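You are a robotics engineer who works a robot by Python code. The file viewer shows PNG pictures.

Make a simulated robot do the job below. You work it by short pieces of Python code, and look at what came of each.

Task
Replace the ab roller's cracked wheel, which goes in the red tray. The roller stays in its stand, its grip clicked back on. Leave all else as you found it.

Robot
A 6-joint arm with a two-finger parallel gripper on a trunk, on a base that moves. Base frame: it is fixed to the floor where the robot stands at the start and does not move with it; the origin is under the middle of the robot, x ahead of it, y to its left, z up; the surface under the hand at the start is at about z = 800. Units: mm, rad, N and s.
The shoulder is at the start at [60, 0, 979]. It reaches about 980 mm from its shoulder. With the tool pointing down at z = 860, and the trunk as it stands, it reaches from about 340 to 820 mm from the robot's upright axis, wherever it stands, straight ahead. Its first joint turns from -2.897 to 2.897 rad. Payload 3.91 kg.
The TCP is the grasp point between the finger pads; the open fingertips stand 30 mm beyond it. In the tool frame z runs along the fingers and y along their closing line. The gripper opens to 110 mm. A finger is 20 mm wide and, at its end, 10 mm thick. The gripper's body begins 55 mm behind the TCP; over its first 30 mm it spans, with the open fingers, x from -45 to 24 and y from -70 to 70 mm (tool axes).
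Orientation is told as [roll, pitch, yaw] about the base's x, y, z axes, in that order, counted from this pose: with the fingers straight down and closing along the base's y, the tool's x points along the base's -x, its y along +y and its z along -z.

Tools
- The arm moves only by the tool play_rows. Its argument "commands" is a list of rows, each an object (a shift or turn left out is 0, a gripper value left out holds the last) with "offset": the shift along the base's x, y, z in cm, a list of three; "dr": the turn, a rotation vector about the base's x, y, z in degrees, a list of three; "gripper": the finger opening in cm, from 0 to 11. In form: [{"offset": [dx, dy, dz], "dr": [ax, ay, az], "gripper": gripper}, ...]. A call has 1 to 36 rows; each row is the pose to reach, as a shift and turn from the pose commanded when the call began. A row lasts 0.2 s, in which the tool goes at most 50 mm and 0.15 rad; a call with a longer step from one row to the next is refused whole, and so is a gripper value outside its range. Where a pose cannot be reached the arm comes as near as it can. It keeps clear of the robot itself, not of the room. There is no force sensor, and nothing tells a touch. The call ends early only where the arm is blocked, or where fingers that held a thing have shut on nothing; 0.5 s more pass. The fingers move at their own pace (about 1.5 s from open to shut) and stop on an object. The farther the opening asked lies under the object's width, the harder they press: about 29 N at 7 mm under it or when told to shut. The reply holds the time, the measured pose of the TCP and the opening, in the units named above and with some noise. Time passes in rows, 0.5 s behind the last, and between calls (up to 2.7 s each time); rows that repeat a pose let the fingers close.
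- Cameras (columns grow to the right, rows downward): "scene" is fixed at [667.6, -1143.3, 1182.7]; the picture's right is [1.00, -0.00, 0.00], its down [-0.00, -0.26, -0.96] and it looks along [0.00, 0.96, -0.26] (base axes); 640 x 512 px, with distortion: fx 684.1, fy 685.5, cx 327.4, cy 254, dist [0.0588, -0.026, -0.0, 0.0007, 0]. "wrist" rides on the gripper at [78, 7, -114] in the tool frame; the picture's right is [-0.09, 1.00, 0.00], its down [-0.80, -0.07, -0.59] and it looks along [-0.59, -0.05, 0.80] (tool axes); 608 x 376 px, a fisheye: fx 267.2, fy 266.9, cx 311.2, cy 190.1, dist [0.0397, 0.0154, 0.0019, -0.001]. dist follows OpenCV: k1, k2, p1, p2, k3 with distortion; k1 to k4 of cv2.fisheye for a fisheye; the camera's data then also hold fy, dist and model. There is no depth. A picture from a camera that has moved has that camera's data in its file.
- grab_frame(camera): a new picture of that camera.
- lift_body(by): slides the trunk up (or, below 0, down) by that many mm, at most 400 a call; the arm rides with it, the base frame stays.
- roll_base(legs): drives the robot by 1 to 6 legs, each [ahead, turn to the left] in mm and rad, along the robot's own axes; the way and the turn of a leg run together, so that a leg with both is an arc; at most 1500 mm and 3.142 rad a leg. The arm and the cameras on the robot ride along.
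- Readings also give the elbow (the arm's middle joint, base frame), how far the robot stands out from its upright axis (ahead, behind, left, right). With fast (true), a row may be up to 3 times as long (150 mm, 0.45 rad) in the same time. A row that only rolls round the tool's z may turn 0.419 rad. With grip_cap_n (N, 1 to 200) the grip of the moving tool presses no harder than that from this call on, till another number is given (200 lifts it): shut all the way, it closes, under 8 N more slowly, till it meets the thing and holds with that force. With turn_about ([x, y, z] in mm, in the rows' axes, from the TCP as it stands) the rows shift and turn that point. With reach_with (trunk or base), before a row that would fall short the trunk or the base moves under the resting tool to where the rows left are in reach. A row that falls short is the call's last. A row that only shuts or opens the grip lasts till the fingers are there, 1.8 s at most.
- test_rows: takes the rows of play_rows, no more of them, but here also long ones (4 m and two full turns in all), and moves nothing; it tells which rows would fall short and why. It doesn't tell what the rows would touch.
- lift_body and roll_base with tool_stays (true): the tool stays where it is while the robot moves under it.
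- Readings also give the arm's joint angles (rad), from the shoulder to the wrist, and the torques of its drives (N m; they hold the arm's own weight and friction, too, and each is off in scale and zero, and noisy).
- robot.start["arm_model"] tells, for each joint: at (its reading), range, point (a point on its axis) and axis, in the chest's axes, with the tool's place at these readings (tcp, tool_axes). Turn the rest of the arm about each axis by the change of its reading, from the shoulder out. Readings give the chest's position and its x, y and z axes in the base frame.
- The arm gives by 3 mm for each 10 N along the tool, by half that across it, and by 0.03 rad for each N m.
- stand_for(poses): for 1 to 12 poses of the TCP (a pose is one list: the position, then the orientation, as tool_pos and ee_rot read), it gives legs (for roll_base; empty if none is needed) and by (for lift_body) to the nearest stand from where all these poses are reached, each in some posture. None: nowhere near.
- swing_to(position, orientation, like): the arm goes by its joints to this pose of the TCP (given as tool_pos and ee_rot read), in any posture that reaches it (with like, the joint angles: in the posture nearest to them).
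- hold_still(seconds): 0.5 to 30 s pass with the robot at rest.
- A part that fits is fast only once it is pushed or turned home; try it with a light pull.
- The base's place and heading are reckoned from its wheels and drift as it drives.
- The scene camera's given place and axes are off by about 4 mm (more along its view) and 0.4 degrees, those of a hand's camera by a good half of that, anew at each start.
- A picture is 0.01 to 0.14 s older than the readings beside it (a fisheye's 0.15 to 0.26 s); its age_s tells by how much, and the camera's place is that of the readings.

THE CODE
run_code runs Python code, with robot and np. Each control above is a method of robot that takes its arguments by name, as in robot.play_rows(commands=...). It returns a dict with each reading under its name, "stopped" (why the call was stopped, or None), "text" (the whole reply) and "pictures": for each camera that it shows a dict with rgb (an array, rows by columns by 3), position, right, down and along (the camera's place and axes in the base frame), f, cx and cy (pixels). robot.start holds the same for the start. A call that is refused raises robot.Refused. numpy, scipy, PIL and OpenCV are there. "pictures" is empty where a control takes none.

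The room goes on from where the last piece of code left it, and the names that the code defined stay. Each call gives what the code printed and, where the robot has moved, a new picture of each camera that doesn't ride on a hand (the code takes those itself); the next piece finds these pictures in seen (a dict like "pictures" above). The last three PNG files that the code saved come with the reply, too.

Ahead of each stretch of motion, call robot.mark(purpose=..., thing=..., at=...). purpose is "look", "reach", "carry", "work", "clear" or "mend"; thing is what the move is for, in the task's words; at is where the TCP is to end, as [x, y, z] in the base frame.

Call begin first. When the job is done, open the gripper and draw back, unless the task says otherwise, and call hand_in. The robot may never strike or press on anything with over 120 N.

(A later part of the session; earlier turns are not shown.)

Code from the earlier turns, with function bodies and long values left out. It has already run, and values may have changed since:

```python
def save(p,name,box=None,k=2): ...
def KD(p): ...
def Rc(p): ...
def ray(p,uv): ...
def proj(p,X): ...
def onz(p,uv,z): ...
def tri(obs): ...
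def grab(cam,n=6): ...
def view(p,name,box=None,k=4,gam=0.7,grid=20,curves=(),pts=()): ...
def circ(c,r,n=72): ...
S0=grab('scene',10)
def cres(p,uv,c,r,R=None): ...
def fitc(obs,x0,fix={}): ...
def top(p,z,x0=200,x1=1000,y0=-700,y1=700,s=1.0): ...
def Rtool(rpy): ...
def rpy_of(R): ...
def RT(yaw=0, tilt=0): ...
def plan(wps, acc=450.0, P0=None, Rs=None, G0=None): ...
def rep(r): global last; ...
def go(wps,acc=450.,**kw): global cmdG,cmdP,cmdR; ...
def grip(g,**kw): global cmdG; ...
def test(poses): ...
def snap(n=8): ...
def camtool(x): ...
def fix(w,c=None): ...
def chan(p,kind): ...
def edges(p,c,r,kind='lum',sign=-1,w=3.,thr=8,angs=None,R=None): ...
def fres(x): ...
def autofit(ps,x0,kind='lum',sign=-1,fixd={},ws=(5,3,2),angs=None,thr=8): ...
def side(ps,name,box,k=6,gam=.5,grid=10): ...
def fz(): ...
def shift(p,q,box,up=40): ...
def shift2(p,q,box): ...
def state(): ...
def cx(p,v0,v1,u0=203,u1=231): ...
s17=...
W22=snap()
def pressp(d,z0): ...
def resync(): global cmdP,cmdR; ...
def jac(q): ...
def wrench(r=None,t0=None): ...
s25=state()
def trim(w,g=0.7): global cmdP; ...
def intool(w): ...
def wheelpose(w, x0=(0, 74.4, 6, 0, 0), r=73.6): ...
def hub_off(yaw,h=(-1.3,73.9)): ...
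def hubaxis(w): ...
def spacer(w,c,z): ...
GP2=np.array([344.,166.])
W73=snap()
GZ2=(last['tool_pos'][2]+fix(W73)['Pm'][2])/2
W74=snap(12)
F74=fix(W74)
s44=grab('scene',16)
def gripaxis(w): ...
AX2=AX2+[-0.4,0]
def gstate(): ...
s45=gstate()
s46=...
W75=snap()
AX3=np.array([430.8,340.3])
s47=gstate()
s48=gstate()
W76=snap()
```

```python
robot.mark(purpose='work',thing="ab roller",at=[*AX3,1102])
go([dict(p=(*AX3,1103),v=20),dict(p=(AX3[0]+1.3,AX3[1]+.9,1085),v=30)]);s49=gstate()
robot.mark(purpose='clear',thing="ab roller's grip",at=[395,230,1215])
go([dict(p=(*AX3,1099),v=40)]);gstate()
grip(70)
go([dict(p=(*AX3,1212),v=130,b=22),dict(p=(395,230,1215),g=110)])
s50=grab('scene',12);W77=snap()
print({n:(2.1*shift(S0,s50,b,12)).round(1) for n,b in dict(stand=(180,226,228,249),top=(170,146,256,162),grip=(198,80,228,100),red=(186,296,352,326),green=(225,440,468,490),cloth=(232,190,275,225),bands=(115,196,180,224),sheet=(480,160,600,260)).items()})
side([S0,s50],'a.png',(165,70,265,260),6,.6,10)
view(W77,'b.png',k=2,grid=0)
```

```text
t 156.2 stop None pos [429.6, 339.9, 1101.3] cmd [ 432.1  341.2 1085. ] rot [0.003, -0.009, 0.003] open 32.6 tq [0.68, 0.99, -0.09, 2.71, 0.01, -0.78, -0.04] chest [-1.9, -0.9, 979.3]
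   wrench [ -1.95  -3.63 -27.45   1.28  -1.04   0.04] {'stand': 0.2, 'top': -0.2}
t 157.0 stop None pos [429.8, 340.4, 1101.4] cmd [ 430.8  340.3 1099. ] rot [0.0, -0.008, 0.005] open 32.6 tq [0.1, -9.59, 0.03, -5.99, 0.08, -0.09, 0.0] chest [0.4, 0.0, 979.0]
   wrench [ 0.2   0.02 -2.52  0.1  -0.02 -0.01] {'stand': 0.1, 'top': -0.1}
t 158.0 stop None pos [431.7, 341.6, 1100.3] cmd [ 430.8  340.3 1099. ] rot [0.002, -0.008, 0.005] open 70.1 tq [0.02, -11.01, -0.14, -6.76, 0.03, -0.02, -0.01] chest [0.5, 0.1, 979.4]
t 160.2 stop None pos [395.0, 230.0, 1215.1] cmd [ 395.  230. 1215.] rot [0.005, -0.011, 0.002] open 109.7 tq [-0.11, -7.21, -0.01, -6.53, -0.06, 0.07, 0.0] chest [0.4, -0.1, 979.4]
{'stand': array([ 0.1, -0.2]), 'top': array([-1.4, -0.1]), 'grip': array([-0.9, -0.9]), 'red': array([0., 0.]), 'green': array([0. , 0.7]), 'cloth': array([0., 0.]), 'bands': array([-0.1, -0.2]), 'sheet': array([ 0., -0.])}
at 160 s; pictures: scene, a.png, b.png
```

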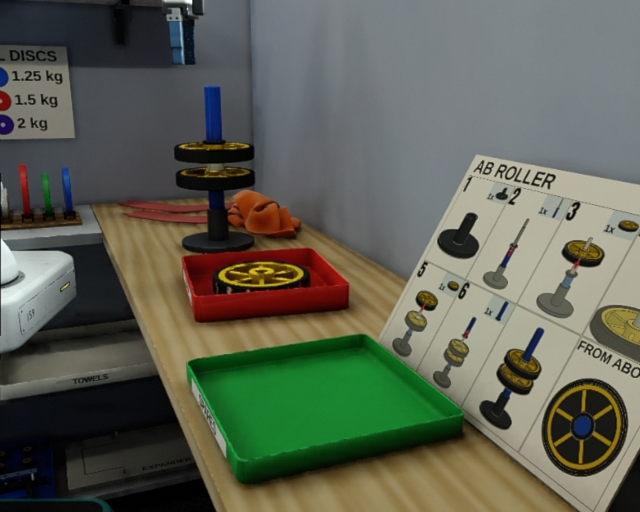

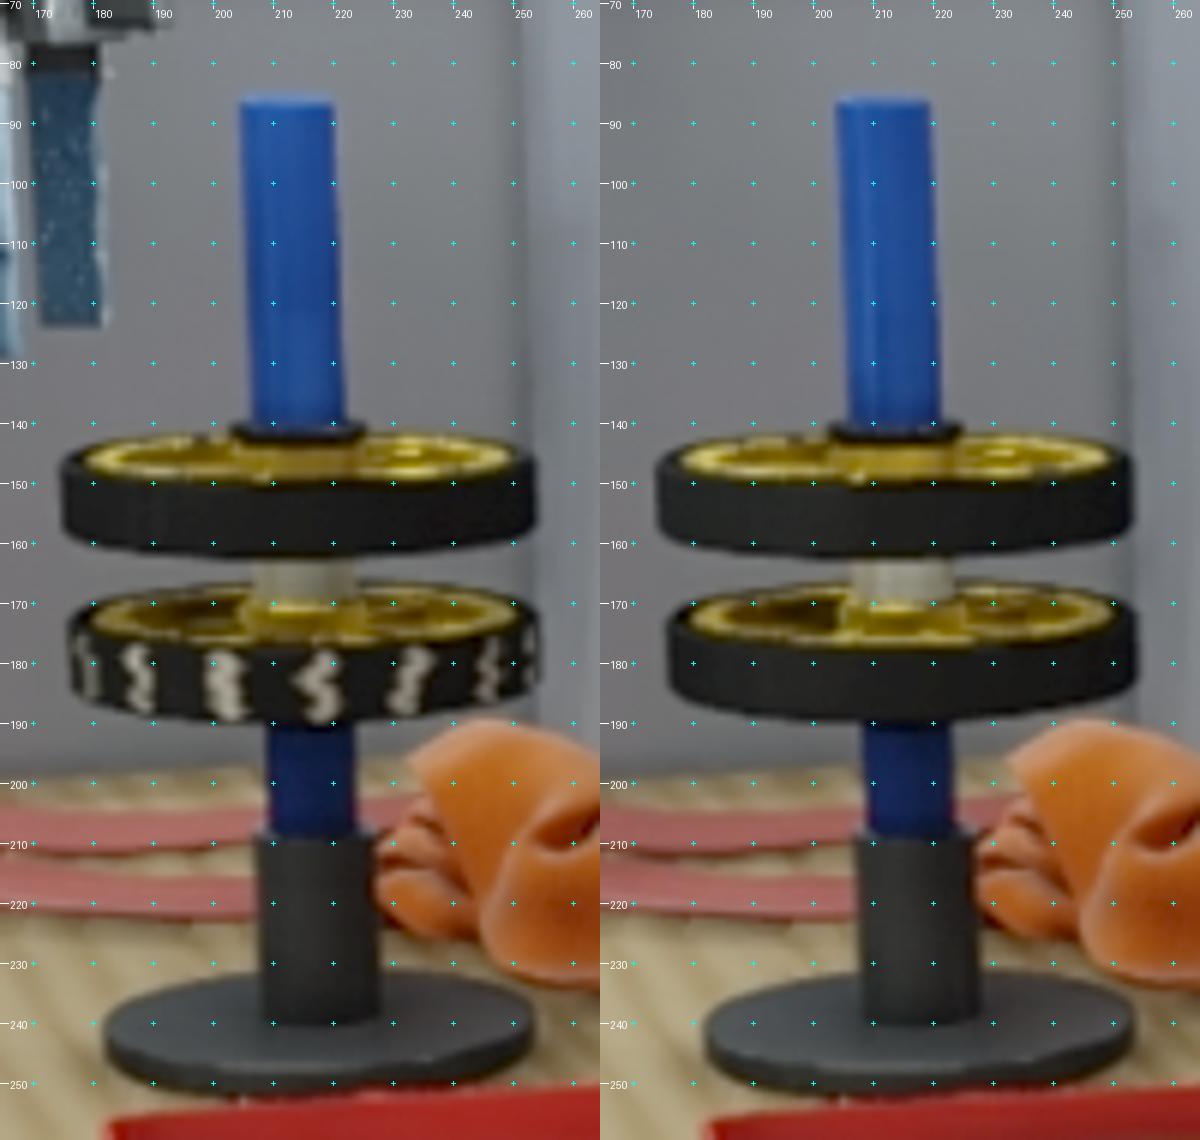

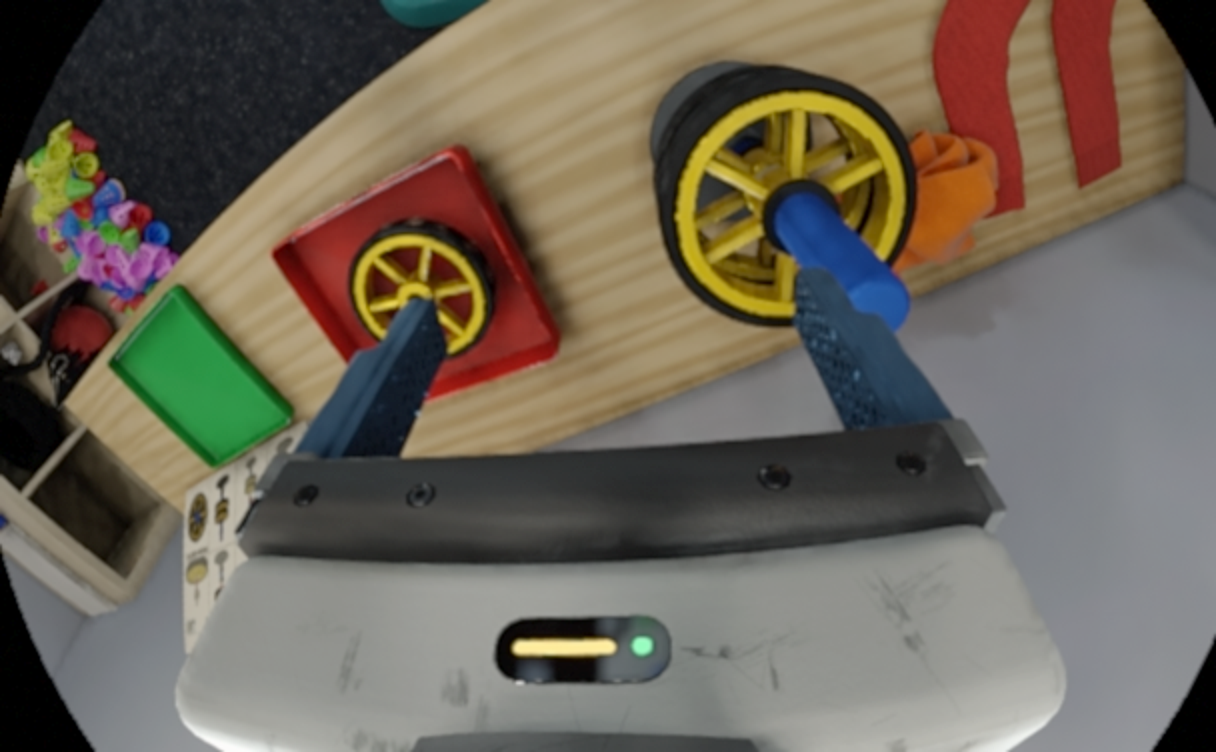

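Request:
hand_in()

```text
Handed in.
```

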